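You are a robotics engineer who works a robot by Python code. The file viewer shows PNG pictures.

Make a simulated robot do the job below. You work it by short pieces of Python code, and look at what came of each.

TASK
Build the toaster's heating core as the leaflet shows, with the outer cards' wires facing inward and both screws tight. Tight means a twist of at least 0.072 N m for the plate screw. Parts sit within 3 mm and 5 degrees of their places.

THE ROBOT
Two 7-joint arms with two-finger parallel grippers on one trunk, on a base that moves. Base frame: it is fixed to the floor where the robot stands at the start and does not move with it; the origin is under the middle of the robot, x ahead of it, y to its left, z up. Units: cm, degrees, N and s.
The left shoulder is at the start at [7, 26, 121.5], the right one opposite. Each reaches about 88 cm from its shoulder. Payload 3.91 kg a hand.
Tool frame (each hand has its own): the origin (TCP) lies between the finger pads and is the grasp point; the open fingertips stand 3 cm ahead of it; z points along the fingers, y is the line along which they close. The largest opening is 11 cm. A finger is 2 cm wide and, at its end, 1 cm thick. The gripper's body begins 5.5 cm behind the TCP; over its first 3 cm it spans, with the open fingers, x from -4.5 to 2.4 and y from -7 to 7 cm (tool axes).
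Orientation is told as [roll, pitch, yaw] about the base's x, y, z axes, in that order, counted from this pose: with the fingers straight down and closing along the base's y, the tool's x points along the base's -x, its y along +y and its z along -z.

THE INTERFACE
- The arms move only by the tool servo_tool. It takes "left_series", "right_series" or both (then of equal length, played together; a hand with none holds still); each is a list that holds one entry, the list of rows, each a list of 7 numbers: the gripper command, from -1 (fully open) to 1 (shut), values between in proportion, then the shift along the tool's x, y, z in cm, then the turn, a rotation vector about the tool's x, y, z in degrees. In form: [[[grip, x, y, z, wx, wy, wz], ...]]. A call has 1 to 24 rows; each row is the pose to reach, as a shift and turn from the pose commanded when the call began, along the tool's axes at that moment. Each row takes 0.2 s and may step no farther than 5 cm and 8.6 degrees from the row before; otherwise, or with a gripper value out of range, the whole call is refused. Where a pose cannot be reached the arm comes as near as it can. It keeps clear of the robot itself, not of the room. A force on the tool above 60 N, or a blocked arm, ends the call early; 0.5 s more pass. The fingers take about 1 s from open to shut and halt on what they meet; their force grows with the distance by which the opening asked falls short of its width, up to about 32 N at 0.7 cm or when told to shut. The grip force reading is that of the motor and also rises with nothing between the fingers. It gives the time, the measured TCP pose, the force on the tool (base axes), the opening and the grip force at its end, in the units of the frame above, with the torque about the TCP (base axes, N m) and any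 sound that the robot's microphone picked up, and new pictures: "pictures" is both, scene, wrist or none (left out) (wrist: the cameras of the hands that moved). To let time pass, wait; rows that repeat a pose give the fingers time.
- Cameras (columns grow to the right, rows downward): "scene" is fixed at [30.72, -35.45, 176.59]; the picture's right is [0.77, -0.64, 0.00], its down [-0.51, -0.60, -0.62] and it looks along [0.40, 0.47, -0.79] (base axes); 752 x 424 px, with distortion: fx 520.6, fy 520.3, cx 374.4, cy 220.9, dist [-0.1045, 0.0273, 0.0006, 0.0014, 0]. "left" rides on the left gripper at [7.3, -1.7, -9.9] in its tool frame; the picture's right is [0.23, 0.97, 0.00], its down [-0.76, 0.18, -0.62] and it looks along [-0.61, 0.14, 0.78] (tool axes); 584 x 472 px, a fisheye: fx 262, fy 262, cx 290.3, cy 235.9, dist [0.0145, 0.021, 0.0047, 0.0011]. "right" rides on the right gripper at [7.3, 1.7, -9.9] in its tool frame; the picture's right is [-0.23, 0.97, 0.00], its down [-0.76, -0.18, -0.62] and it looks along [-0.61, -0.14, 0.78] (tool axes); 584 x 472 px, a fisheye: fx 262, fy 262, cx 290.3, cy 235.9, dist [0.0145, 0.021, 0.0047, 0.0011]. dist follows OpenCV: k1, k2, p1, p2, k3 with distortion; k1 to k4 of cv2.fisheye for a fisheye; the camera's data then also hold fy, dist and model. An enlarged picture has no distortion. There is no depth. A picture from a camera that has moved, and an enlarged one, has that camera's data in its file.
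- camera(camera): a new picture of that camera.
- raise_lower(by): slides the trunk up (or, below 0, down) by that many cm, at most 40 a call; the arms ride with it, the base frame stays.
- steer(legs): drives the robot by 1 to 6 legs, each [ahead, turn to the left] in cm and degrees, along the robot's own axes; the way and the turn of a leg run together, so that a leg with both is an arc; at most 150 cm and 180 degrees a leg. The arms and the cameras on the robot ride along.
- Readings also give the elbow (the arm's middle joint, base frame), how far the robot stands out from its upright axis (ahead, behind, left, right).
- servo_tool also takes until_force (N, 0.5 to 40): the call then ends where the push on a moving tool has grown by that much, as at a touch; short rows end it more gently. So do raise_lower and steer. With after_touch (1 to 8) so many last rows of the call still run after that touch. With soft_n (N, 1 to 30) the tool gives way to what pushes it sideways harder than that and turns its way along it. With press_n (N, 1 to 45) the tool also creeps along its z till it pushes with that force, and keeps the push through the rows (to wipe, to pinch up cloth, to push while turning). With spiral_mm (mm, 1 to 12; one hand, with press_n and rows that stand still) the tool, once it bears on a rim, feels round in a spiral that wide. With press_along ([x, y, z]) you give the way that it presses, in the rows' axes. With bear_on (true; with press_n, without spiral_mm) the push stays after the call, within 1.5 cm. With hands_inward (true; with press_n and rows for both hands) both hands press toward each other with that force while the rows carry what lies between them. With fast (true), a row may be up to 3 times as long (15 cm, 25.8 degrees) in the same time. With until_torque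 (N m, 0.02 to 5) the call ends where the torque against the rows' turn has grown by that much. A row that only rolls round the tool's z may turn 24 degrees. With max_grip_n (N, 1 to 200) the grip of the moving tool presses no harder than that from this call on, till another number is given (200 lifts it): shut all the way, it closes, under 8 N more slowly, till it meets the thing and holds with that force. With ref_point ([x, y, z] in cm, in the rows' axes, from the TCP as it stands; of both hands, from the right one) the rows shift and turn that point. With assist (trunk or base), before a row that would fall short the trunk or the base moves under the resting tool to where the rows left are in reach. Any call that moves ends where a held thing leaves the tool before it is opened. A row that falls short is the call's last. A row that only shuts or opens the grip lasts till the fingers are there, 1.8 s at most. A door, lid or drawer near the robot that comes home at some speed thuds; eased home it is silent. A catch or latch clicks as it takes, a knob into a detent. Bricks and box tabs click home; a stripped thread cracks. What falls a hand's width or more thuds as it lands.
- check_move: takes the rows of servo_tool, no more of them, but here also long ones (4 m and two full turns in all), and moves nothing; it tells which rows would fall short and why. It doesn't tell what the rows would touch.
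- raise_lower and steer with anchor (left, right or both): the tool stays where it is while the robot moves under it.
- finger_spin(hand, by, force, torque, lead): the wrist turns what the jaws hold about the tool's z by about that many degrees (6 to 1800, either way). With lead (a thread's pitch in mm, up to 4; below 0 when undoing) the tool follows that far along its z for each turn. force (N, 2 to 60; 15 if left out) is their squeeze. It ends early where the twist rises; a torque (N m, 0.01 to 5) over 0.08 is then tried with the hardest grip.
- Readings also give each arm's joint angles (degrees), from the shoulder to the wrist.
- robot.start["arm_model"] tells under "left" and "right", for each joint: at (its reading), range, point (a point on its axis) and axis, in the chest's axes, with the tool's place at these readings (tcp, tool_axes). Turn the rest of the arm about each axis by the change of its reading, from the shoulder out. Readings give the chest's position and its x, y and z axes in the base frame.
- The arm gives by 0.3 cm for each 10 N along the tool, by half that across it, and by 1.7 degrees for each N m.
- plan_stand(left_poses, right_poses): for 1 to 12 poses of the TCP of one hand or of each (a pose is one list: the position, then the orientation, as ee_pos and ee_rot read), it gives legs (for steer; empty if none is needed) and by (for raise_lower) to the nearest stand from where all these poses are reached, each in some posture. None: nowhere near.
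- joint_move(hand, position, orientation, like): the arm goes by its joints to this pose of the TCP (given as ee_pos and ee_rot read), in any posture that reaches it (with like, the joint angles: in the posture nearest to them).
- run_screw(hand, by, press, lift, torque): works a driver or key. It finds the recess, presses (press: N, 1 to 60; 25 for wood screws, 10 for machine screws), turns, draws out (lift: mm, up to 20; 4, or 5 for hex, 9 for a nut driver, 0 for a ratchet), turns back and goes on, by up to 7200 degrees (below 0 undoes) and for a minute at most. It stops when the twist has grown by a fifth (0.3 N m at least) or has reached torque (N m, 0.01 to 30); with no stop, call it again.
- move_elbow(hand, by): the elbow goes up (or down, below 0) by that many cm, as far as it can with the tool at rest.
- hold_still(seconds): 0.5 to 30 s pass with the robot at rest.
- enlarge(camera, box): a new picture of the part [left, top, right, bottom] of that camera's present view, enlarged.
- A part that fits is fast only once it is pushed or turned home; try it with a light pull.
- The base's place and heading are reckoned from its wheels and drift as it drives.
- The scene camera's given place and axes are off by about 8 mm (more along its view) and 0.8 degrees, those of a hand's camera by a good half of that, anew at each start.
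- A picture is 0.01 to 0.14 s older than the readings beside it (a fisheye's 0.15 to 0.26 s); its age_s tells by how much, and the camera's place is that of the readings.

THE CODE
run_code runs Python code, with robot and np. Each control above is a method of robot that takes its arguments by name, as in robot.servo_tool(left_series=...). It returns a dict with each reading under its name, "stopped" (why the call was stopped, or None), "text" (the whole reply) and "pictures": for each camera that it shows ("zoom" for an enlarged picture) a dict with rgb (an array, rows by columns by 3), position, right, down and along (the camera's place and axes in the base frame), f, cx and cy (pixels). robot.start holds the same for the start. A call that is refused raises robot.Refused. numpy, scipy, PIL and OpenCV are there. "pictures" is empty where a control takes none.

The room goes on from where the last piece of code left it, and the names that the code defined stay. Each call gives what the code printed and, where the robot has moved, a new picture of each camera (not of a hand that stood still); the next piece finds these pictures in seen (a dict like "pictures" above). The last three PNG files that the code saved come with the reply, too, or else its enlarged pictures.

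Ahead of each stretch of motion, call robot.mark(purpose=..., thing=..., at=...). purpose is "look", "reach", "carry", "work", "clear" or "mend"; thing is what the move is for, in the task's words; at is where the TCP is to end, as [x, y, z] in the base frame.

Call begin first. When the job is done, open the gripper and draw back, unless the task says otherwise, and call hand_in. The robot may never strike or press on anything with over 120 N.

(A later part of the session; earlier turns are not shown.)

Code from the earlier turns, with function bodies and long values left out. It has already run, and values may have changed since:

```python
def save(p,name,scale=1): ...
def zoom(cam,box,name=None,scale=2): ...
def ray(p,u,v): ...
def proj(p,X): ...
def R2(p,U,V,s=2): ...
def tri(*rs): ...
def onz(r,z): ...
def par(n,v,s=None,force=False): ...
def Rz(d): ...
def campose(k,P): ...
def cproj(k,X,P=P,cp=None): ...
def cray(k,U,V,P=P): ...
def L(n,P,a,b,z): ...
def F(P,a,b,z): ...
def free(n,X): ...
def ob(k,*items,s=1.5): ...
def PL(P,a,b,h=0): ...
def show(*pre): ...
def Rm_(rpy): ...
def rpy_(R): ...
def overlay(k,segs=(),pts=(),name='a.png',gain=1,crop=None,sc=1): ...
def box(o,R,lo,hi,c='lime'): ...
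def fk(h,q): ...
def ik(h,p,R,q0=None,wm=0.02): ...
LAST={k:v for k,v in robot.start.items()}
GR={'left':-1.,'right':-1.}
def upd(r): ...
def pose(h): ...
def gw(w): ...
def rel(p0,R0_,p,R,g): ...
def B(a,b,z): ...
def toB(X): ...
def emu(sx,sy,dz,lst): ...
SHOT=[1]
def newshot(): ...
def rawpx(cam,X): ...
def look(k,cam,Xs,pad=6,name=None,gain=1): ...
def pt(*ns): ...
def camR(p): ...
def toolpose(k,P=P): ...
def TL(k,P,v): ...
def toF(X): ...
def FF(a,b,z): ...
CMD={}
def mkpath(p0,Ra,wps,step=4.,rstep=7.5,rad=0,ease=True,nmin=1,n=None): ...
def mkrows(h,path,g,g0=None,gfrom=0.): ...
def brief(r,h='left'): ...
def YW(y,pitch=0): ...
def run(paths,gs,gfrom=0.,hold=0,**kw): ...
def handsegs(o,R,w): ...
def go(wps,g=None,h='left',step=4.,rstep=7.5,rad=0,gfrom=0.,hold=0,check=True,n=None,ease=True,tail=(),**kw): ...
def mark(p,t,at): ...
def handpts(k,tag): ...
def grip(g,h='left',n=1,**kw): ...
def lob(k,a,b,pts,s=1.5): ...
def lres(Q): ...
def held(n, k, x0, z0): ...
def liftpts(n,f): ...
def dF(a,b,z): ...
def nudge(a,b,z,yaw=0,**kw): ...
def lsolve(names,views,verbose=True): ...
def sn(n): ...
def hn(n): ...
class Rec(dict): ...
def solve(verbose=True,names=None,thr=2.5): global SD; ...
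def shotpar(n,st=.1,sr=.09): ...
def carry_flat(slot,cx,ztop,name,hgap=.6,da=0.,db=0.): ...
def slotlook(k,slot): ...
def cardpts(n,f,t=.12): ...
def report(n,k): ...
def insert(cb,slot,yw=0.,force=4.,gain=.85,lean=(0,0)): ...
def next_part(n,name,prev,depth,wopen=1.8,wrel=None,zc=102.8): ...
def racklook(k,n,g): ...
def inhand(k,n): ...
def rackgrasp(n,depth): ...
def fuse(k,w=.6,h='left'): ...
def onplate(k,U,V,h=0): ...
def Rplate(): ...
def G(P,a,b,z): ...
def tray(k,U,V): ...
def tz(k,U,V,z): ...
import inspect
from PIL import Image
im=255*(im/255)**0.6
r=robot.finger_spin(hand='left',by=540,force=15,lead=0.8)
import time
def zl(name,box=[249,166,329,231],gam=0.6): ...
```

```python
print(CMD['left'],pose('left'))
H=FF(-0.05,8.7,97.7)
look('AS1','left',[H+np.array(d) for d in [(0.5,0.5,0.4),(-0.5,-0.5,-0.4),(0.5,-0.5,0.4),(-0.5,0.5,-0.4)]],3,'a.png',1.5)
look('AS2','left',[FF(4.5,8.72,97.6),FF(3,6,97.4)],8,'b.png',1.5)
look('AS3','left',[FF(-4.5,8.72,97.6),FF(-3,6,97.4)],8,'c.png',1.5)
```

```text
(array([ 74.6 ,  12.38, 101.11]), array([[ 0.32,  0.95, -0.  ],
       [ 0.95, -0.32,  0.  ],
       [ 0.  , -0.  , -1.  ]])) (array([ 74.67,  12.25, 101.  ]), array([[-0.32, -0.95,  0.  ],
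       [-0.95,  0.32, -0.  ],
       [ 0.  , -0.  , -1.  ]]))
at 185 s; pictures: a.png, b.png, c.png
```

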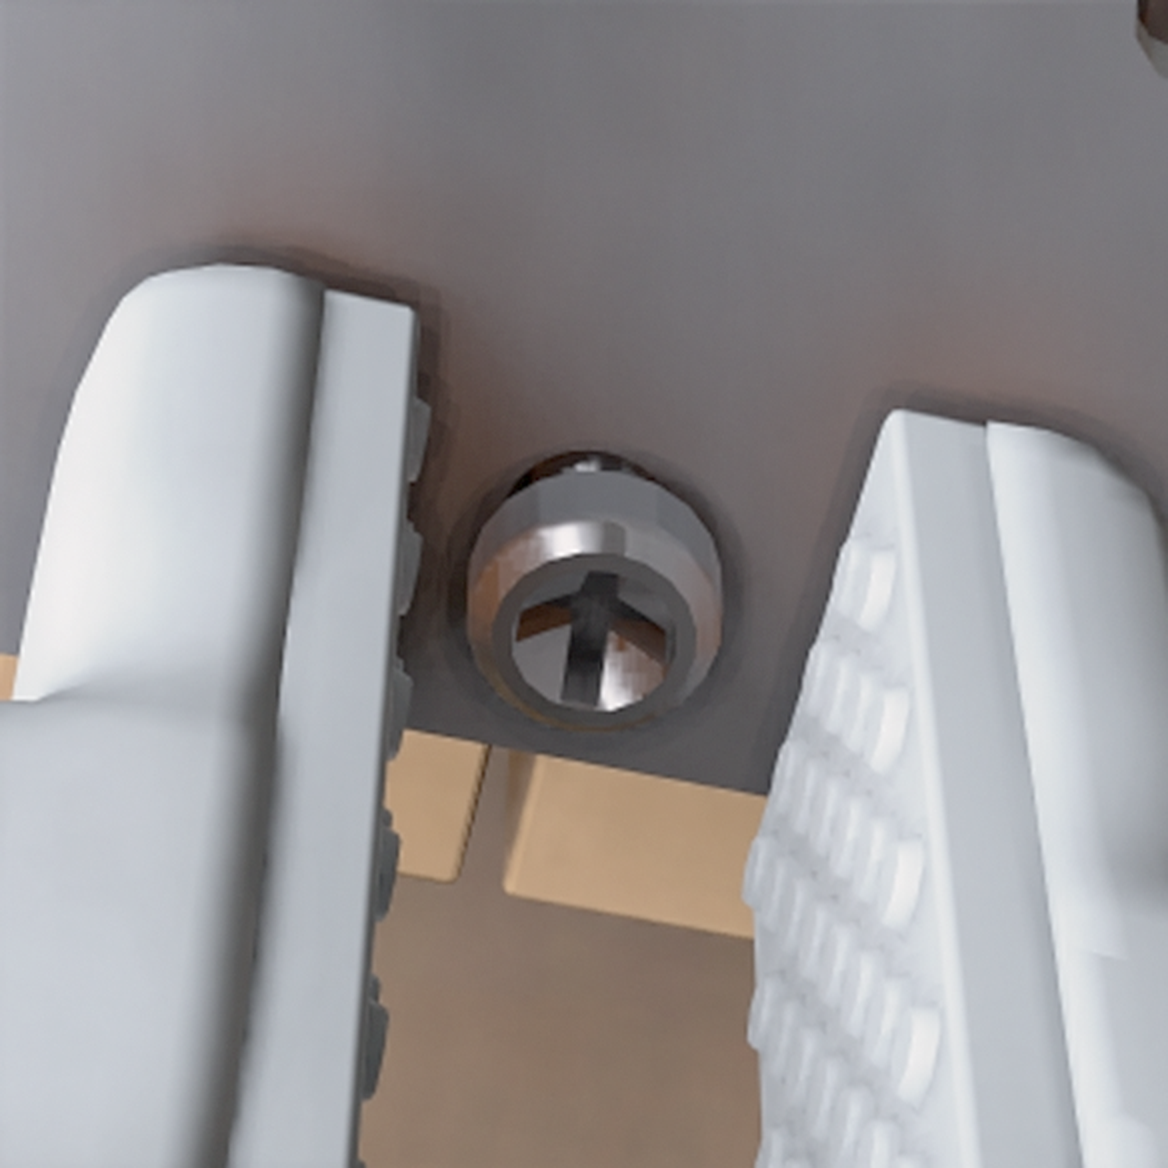

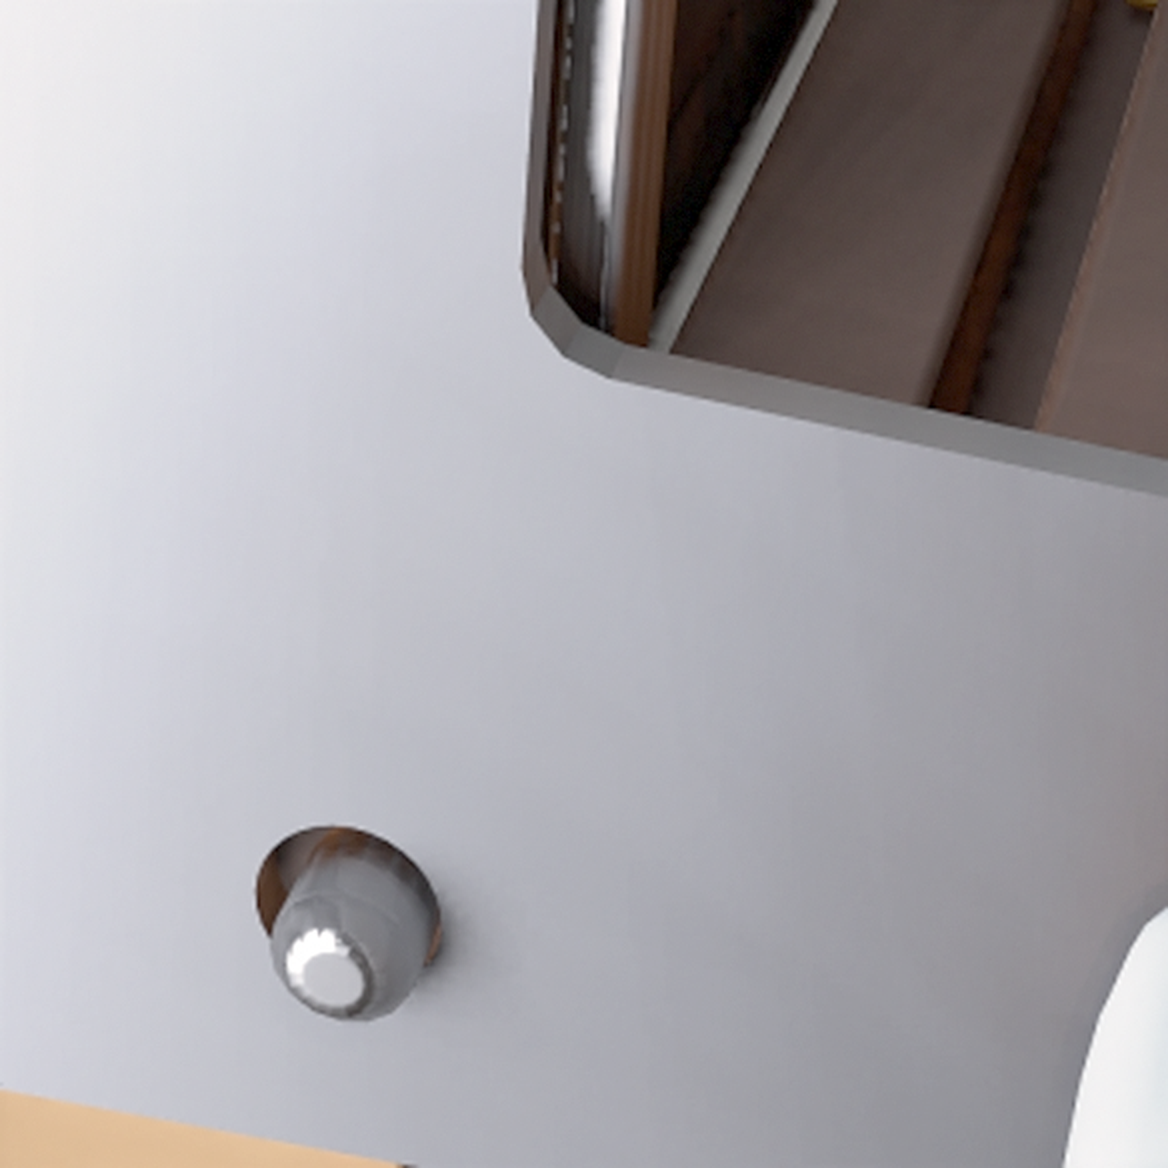

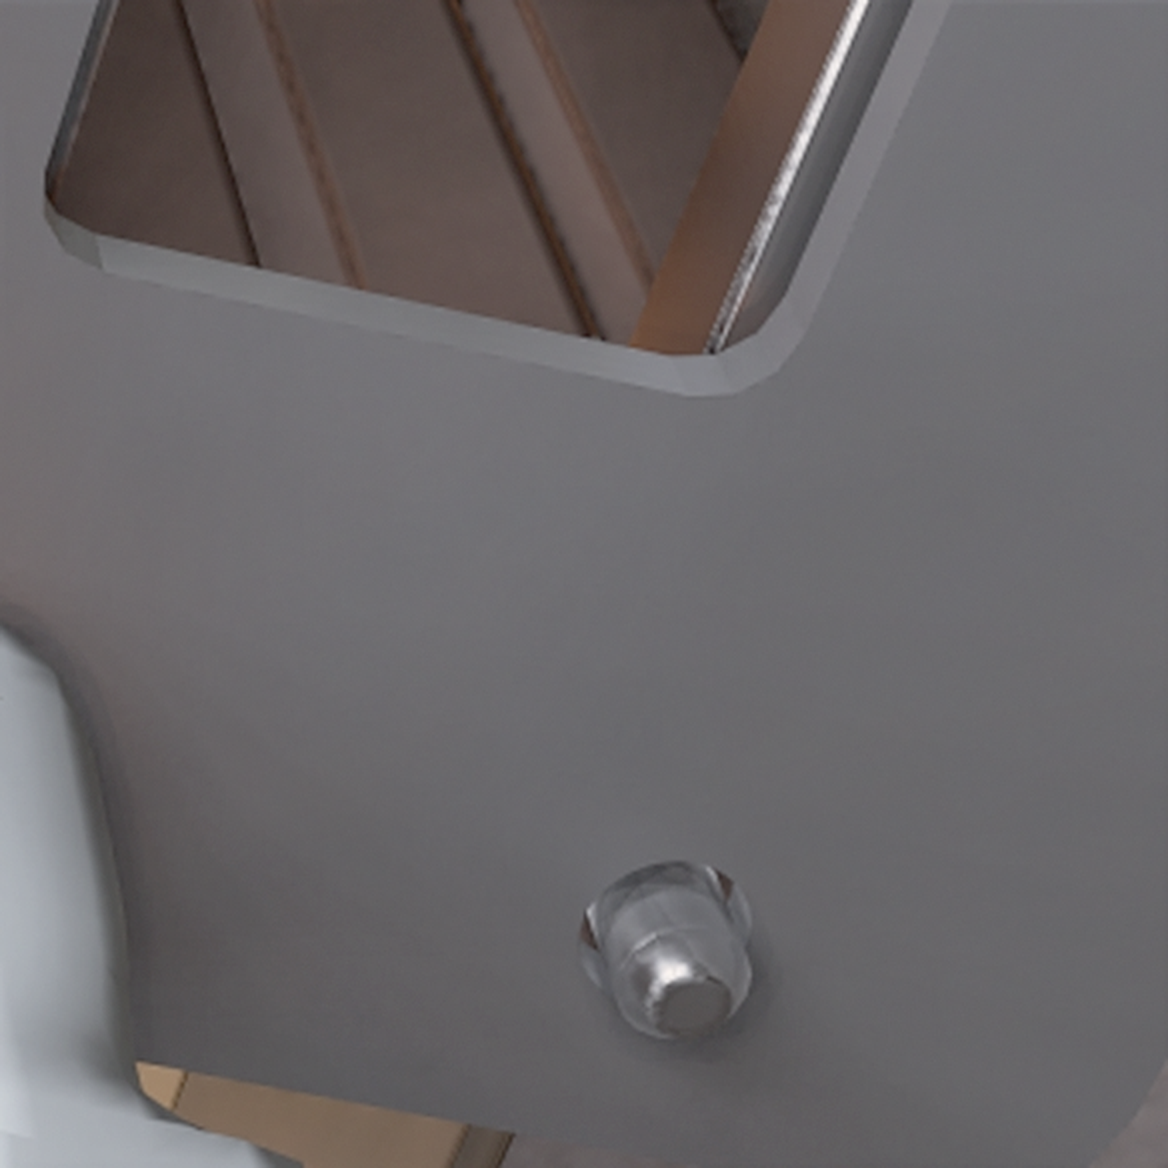

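```python
from scipy.optimize import brentq
def pinz(k1,p1,k2,p2,d=9.0):
    f=lambda z: np.linalg.norm(tz(k1,*p1,z)-tz(k2,*p2,z))-d
    z=brentq(f,0,8); return z,tz(k1,*p1,z),tz(k2,*p2,z)
print(pinz('AS2',(329,977),'AS3',(694,1005)))
print('plate holes',pinz('AS2',(349,912),'AS3',(666,935)))
for z in [2.6,2.7,2.8,2.9,3.0,3.1]:
    print(z,'top centre',tz('AS1',595,643,z))
for z in [3.1,3.2,3.3,3.4,3.5,3.6,3.7]:
    print(z,'head bottom near edge',tz('AS1',597,472,z),'hole rim',tz('AS1',590,451,z))
```

```text
(3.04697414891471, array([-0.04, -4.51,  3.05]), array([0.04, 4.49, 3.05]))
plate holes (3.4646345376465812, array([-0.02, -4.54,  3.46]), array([0.06, 4.46, 3.46]))
2.6 top centre [ 0.09 -0.02  2.6 ]
2.7 top centre [ 0.03 -0.01  2.7 ]
2.8 top centre [-0.03  0.    2.8 ]
2.9 top centre [-0.1   0.02  2.9 ]
3.0 top centre [-0.16  0.03  3.  ]
3.1 top centre [-0.22  0.04  3.1 ]
3.1 head bottom near edge [ 0.47 -0.11  3.1 ] hole rim [ 0.54 -0.15  3.1 ]
3.2 head bottom near edge [ 0.41 -0.09  3.2 ] hole rim [ 0.49 -0.14  3.2 ]
3.3 head bottom near edge [ 0.35 -0.08  3.3 ] hole rim [ 0.43 -0.13  3.3 ]
3.4 head bottom near edge [ 0.3  -0.07  3.4 ] hole rim [ 0.37 -0.11  3.4 ]
3.5 head bottom near edge [ 0.24 -0.06  3.5 ] hole rim [ 0.32 -0.1   3.5 ]
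3.6 head bottom near edge [ 0.19 -0.04  3.6 ] hole rim [ 0.26 -0.09  3.6 ]
3.7 head bottom near edge [ 0.13 -0.03  3.7 ] hole rim [ 0.21 -0.08  3.7 ]
at 185 s; pictures: none, as the robot has not moved
```

```python
robot.mark(purpose='work',thing='left plate screw',at=[74.6,12.3,100.7])
r=robot.finger_spin(hand='left',by=1440,force=15,lead=0.9,torque=0.11)
print('\n'.join(l for l in r['text'].split('\n') if not l.startswith('right') and not l.startswith('chest')))
upd(r); newshot()
time.sleep(.4)
H=FF(-0.05,8.7,97.7)
look('AT1','left',[H+np.array(d) for d in [(0.5,0.5,0.4),(-0.5,-0.5,-0.4),(0.5,-0.5,0.4),(-0.5,0.5,-0.4)]],3,'a.png',1.5)
look('AT2','left',[FF(4.5,8.72,97.6),FF(4,8,97.4)],14,'b.png',1.5)
look('AT3','left',[FF(-4.5,8.72,97.6),FF(-4,8,97.4)],14,'c.png',1.5)
```

```text
time_s: 246.6
left_ee_pos: [74.7, 12.22, 100.72]
left_ee_rot: [0.1, 0.2, 30.0]
left_contact_force: [0.1, 0.6, -1.0]
left_mean force: [-0.14, -0.1, 0.13]
left_ft_torque: [0.01, 0.02, 0.0]
left_width: 1.5
left_grip_force: 0.0
left_joint angles: [105.1, 44.4, -102.0, 120.0, -83.5, 8.8, -147.1]
left_elbow: [71.49, 35.76, 129.43]
trunk travel left (down, up): [-73.5, 20.5]
robot x, y, heading: [21.93, -1.47, -18.2]
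stands out: [51.5, 28.4, 57.5, 65.4]
fingers rolled: 1120.0
strokes: 7
at 247 s; pictures: scene, left, a.png, b.png, c.png
```

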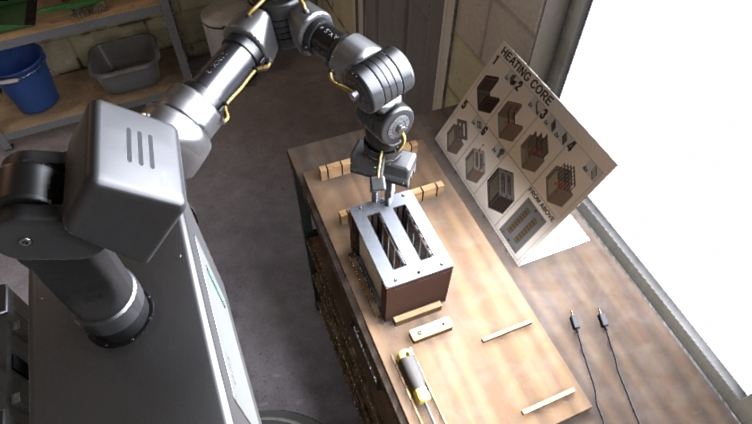

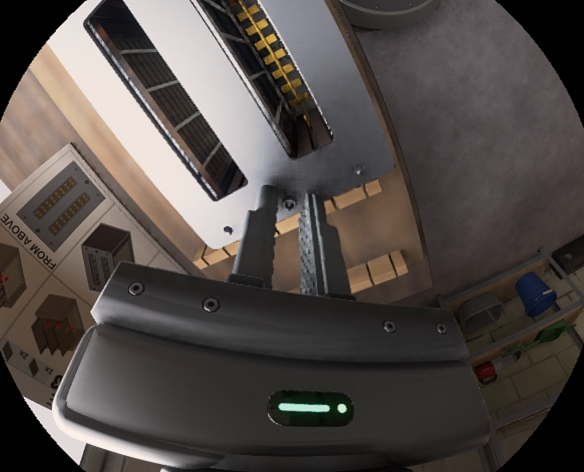

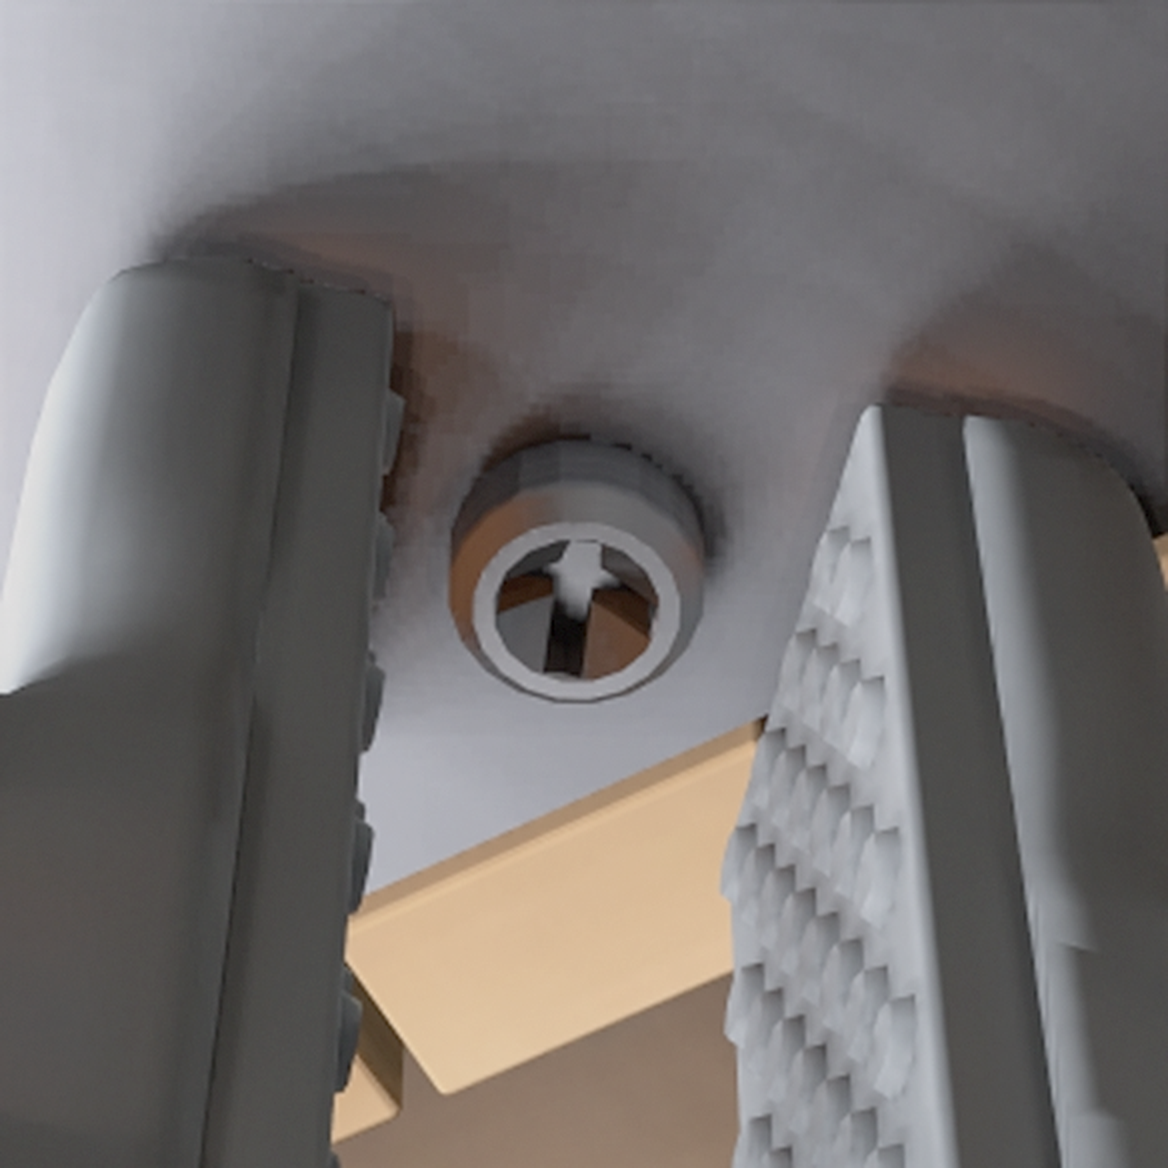

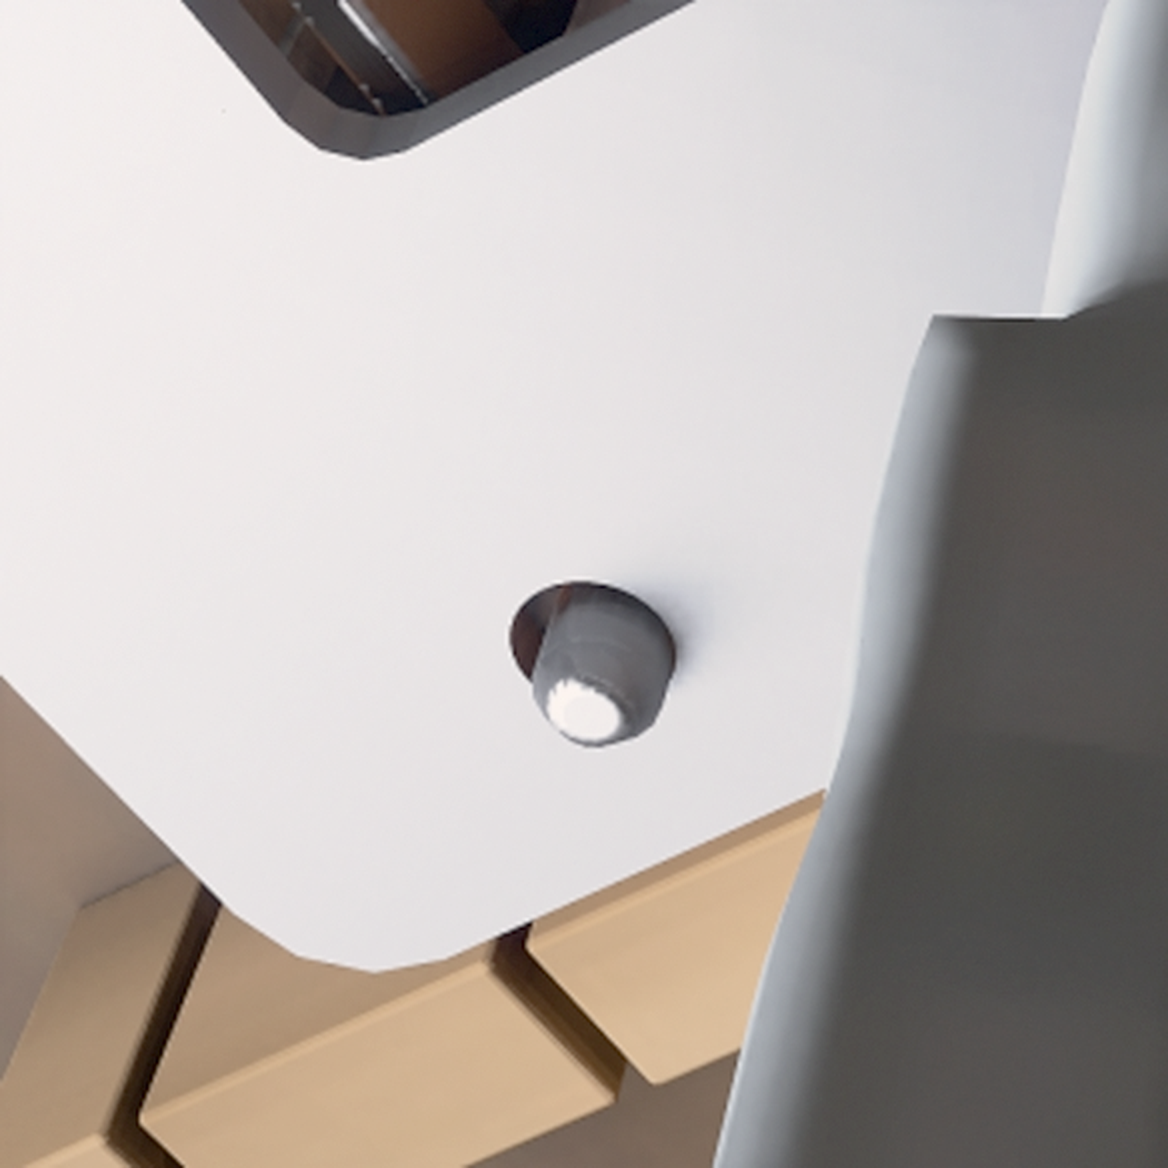

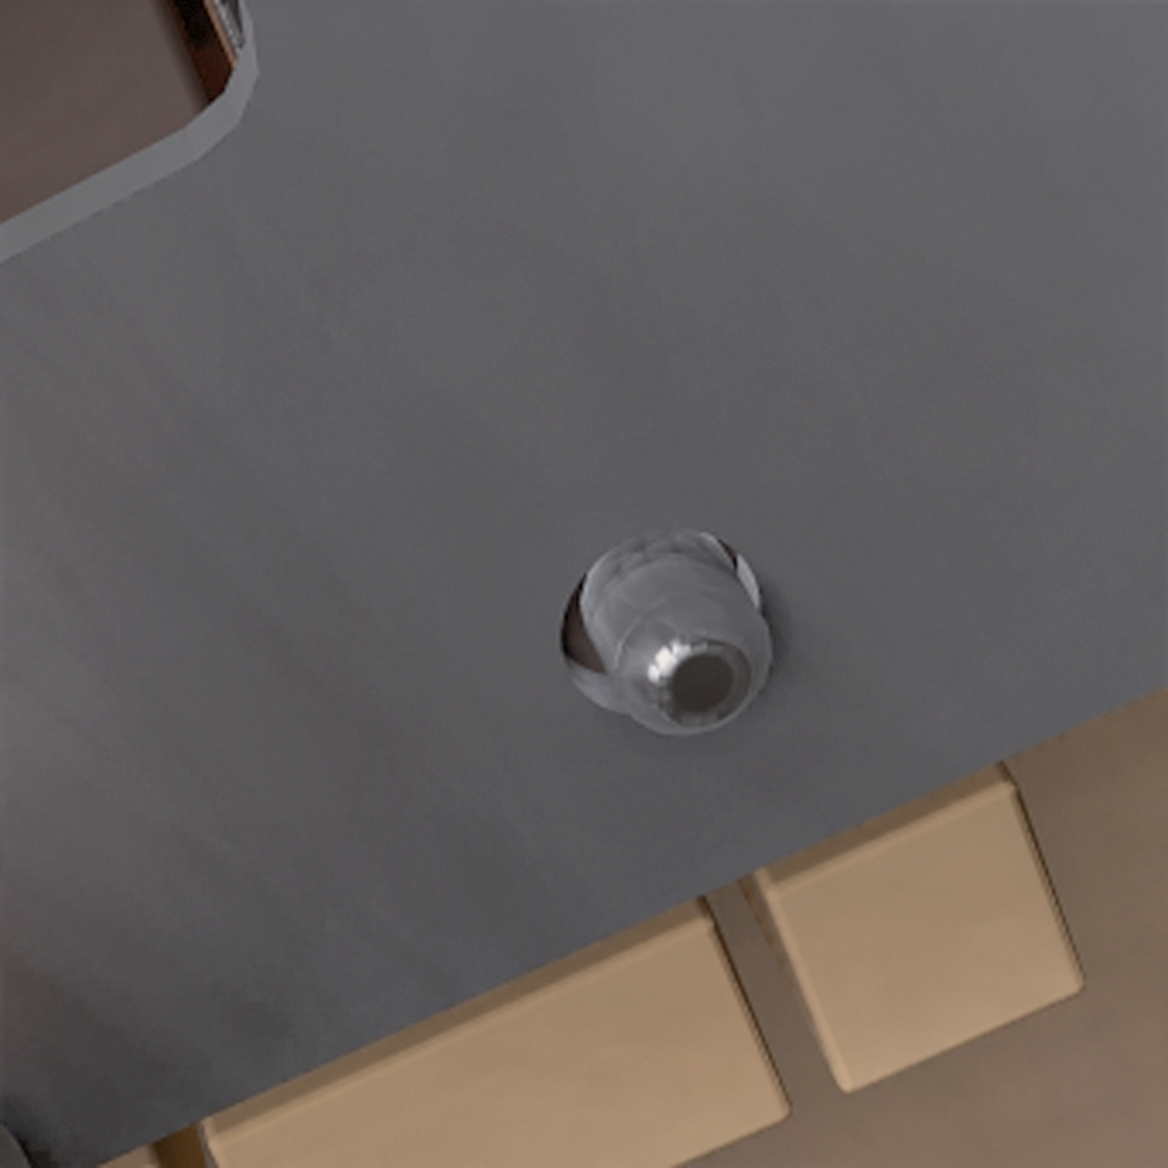

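```python
print(r['stopped']); print([k for k in r.keys()]); print(r['text'][-400:])
print(pinz('AT2',(585,714),'AT3',(701,683)))
print('plate holes',pinz('AT2',(594,648),'AT3',(662,622)))
for z in [2.6,2.7,2.8,2.9]:
    print(z,'top centre',tz('AT1',576,612,z))
for z in [3.1,3.2,3.3]:
    print(z,'head bottom near edge',tz('AT1',582,441,z))
```

```text
None
['stopped', 'text', 'time_s', 'left_ee_pos', 'left_ee_rot', 'left_contact_force', 'left_mean force', 'left_ft_torque', 'left_width', 'left_grip_force', 'left_joint angles', 'left_elbow', 'right_ee_pos', 'right_ee_rot', 'right_contact_force', 'right_mean force', 'right_ft_torque', 'right_width', 'right_grip_force', 'right_joint angles', 'right_elbow', 'trunk travel left (down, up)', 'robot x, y, heading', 'stands out', 'chest position', 'chest axes', 'fingers rolled', 'strokes', 'pictures']
: 0.1
right_joint angles: [157.9, 59.1, -137.9, 129.4, -83.0, 32.0, -145.0]
right_elbow: [20.48, -61.28, 141.26]
trunk travel left (down, up): [-73.5, 20.5]
robot x, y, heading: [21.93, -1.47, -18.2]
stands out: [51.5, 28.4, 57.5, 65.4]
chest position: [22.18, -1.39, 122.57]
chest axes: [[0.9502, -0.3116, -0.0002], [0.3116, 0.9502, 0.0001], [0.0001, -0.0001, 1.0]]
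fingers rolled: 1120.0
strokes: 7
(2.773671368684485, array([-2.88, -3.39,  2.77]), array([3.08, 3.35, 2.77]))
plate holes (3.165417055785463, array([-2.87, -3.43,  3.17]), array([3.1 , 3.29, 3.17]))
2.6 top centre [ 0.19 -0.03  2.6 ]
2.7 top centre [ 0.13 -0.01  2.7 ]
2.8 top centre [ 0.06 -0.    2.8 ]
2.9 top centre [0.   0.01 2.9 ]
3.1 head bottom near edge [ 0.57 -0.1   3.1 ]
3.2 head bottom near edge [ 0.51 -0.08  3.2 ]
3.3 head bottom near edge [ 0.45 -0.07  3.3 ]
at 247 s; pictures: none, as the robot has not moved
```

```python
robot.mark(purpose='work',thing='left plate screw',at=[74.6,12.3,100.65])
r=robot.finger_spin(hand='left',by=360,force=20,lead=0.8,torque=0.11)
print(r['stopped'])
print('\n'.join(l for l in r['text'].split('\n') if not l.startswith('right') and not l.startswith('chest')))
upd(r); newshot()
time.sleep(.4)
look('AU1','left',[H+np.array(d) for d in [(0.5,0.5,0.4),(-0.5,-0.5,-0.4),(0.5,-0.5,0.4),(-0.5,0.5,-0.4)]],3,'a.png',1.5)
look('AU2','left',[FF(4.5,8.72,97.6),FF(4,8,97.4)],14,'b.png',1.5)
look('AU3','left',[FF(-4.5,8.72,97.6),FF(-4,8,97.4)],14,'c.png',1.5)
```

```text
None
time_s: 270.9
left_ee_pos: [74.47, 12.2, 100.63]
left_ee_rot: [0.0, 0.1, 29.7]
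left_contact_force: [0.8, 0.5, 0.3]
left_mean force: [-0.22, 0.22, 0.14]
left_ft_torque: [-0.01, 0.0, -0.02]
left_width: 1.48
left_grip_force: 0.0
left_joint angles: [104.9, 44.3, -101.6, 120.4, -83.7, 8.7, -146.7]
left_elbow: [71.54, 35.5, 129.25]
trunk travel left (down, up): [-73.5, 20.5]
robot x, y, heading: [21.93, -1.47, -18.2]
stands out: [51.4, 28.4, 57.4, 65.4]
fingers rolled: 360.0
strokes: 3
at 271 s; pictures: scene, a.png, b.png, c.png
```

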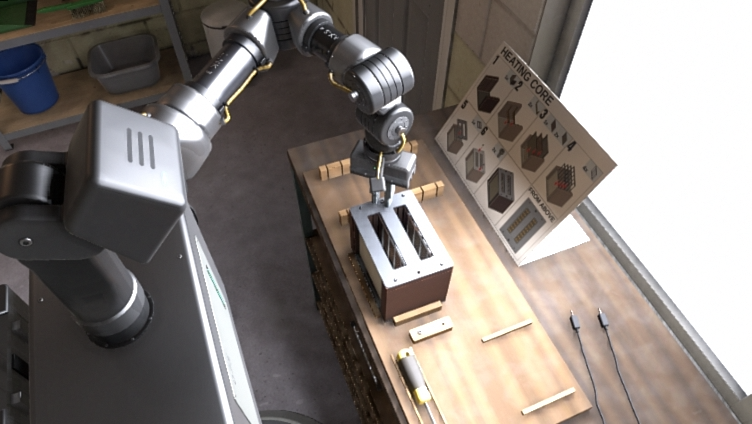

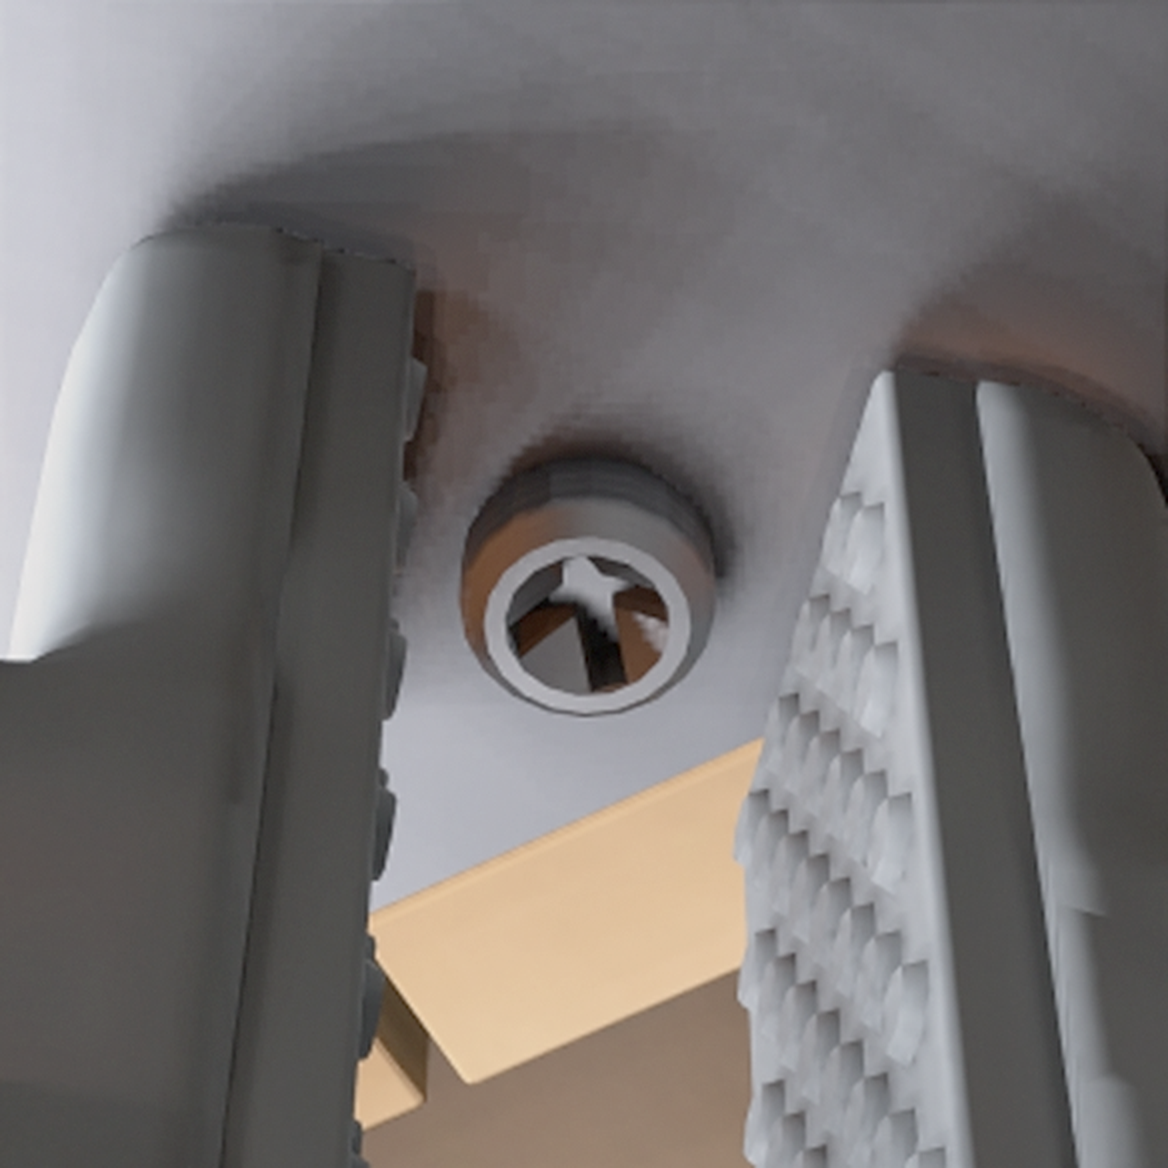

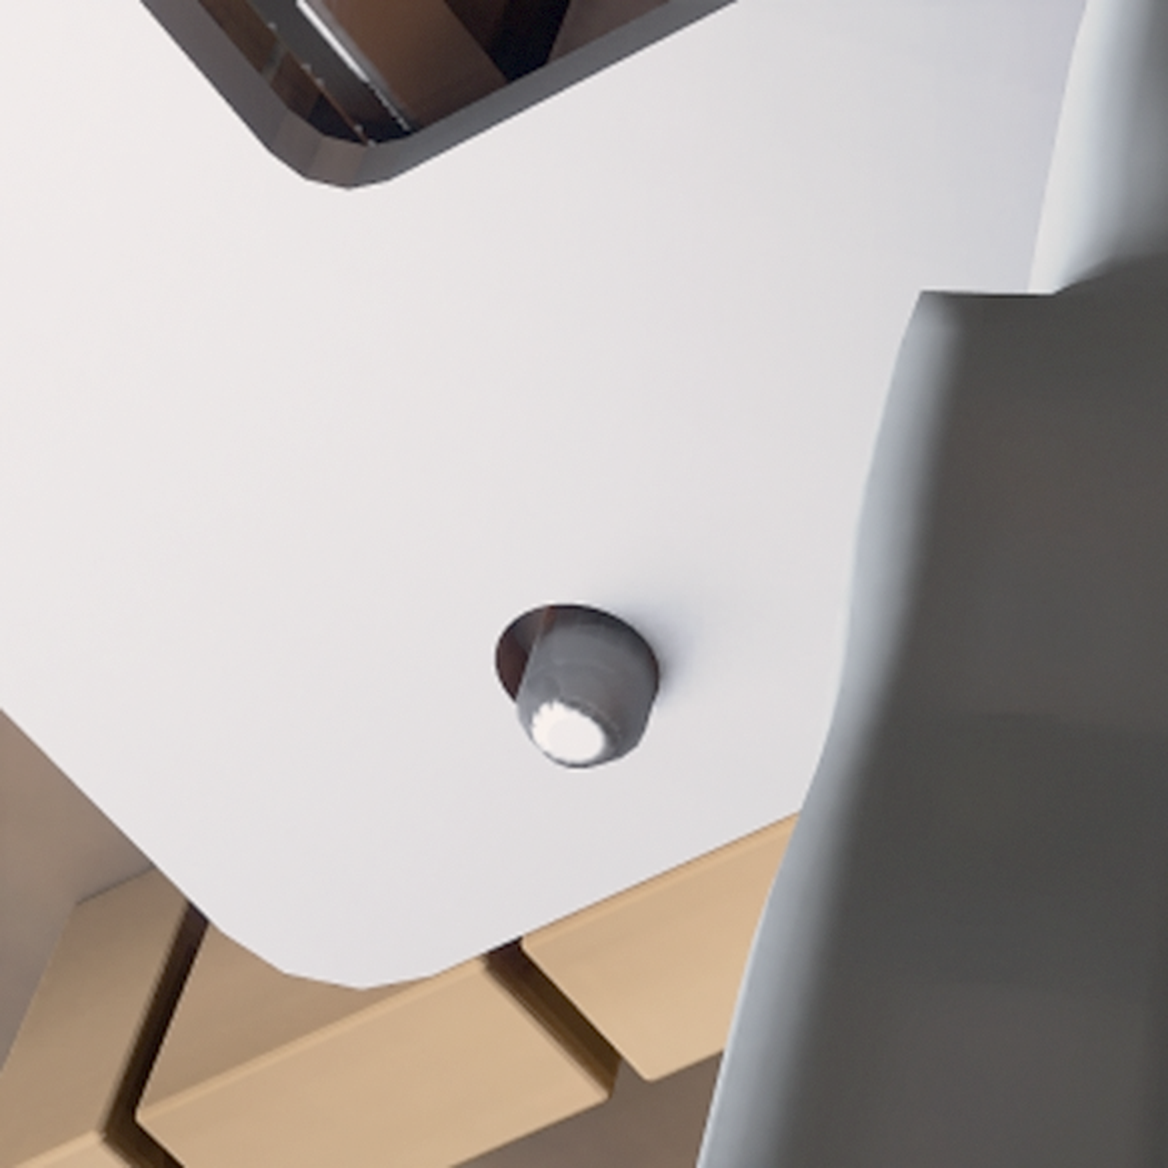

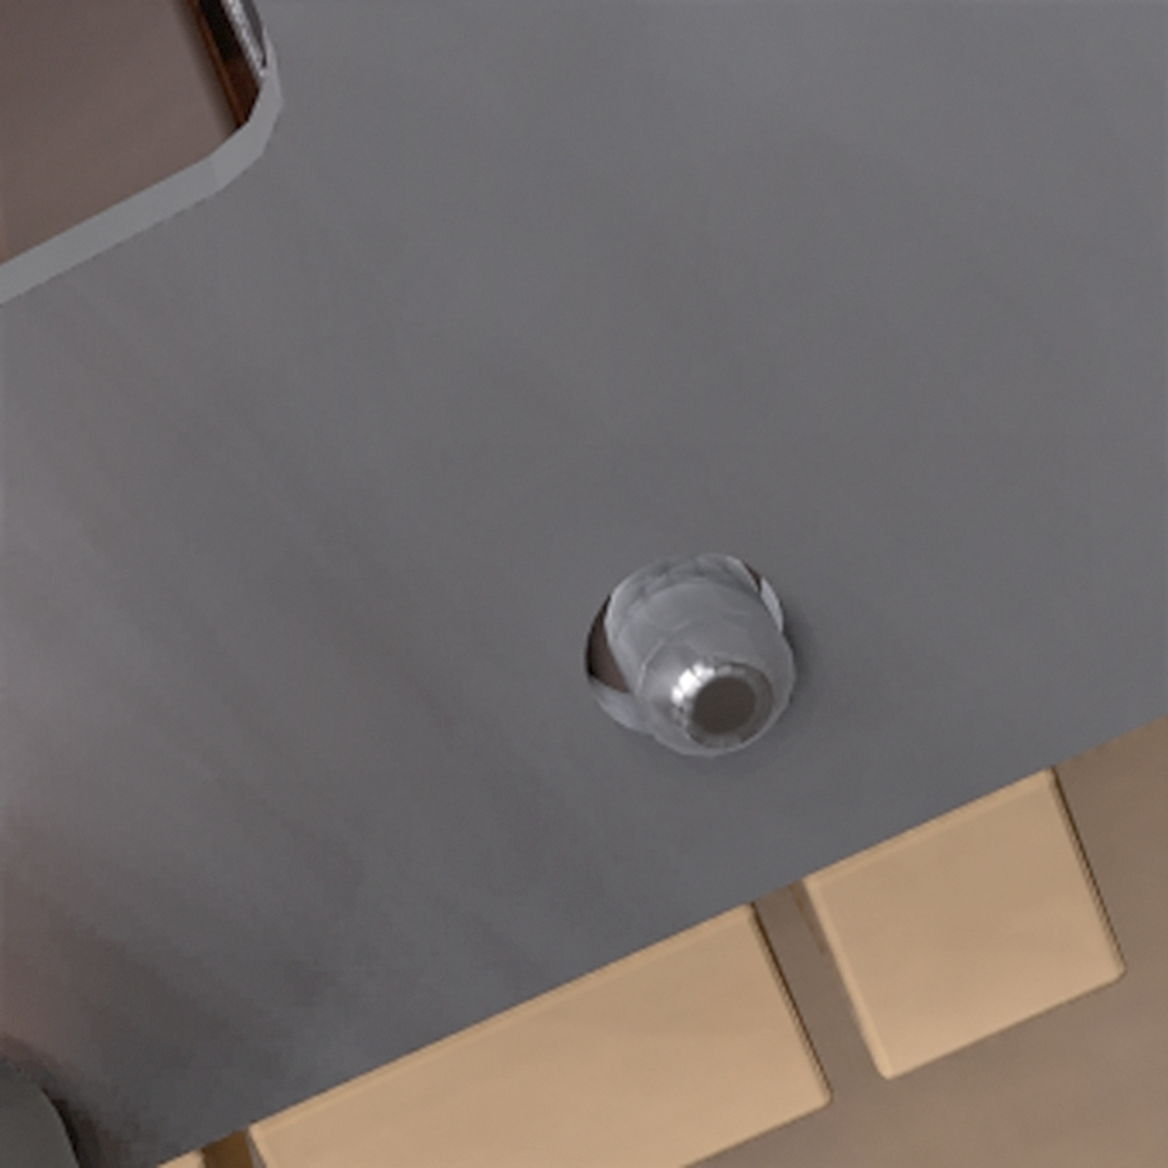

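```python
print(pinz('AU2',(567,734),'AU3',(724,704)))
print('plate holes',pinz('AU2',(578,670),'AU3',(686,645)))
print('top centre',tz('AU1',588,626,2.66))
robot.mark(purpose='work',thing='left plate screw',at=[74.6,12.3,100.65])
g0=gw(1.55); print(g0)
rows=[[g0,0,0,0,0,0,-22*(i+1)] for i in range(5)]+[[1,0,0,0,0,0,-110]]
r=robot.servo_tool(left_series=[rows],max_grip_n=200)
upd(r); newshot()
print(r['stopped'],r['left_ee_pos'],r['left_ee_rot'],r['left_width'],r['left_grip_force'],r['left_contact_force'],r['left_ft_torque'])
time.sleep(.4)
Za=zl('a.png')
rows=[[1,0,0,0,0,0,5*(i+1)] for i in range(18)]
r=robot.servo_tool(left_series=[rows],until_torque=0.1)
upd(r); newshot()
print(r['stopped'],r['left_ee_pos'],r['left_ee_rot'],r['left_width'],r['left_grip_force'],r['left_contact_force'],r['left_ft_torque'])
time.sleep(.3)
Zb_=zl('b.png')
```

```text
(2.7351135909149744, array([-3.07, -3.37,  2.74]), array([2.9 , 3.36, 2.74]))
plate holes (3.12917217319473, array([-3.08, -3.41,  3.13]), array([2.91, 3.31, 3.13]))
top centre [-0.04  0.01  2.66]
0.7181818181818183
None [74.67, 12.26, 100.68] [0.1, -0.1, 140.0] 0.73 31.4 [1.3, 2.0, 0.9] [0.04, -0.02, 0.01]
stopped in row 7 (left hand): the torque grew by the amount asked; the commanded pose is now the measured one [74.65, 12.22, 100.7] [-0.2, 0.0, 111.6] 0.73 31.8 [1.0, 0.4, 1.0] [0.04, -0.01, 0.01]
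at 275 s; pictures: scene, left, a.png, b.png
```

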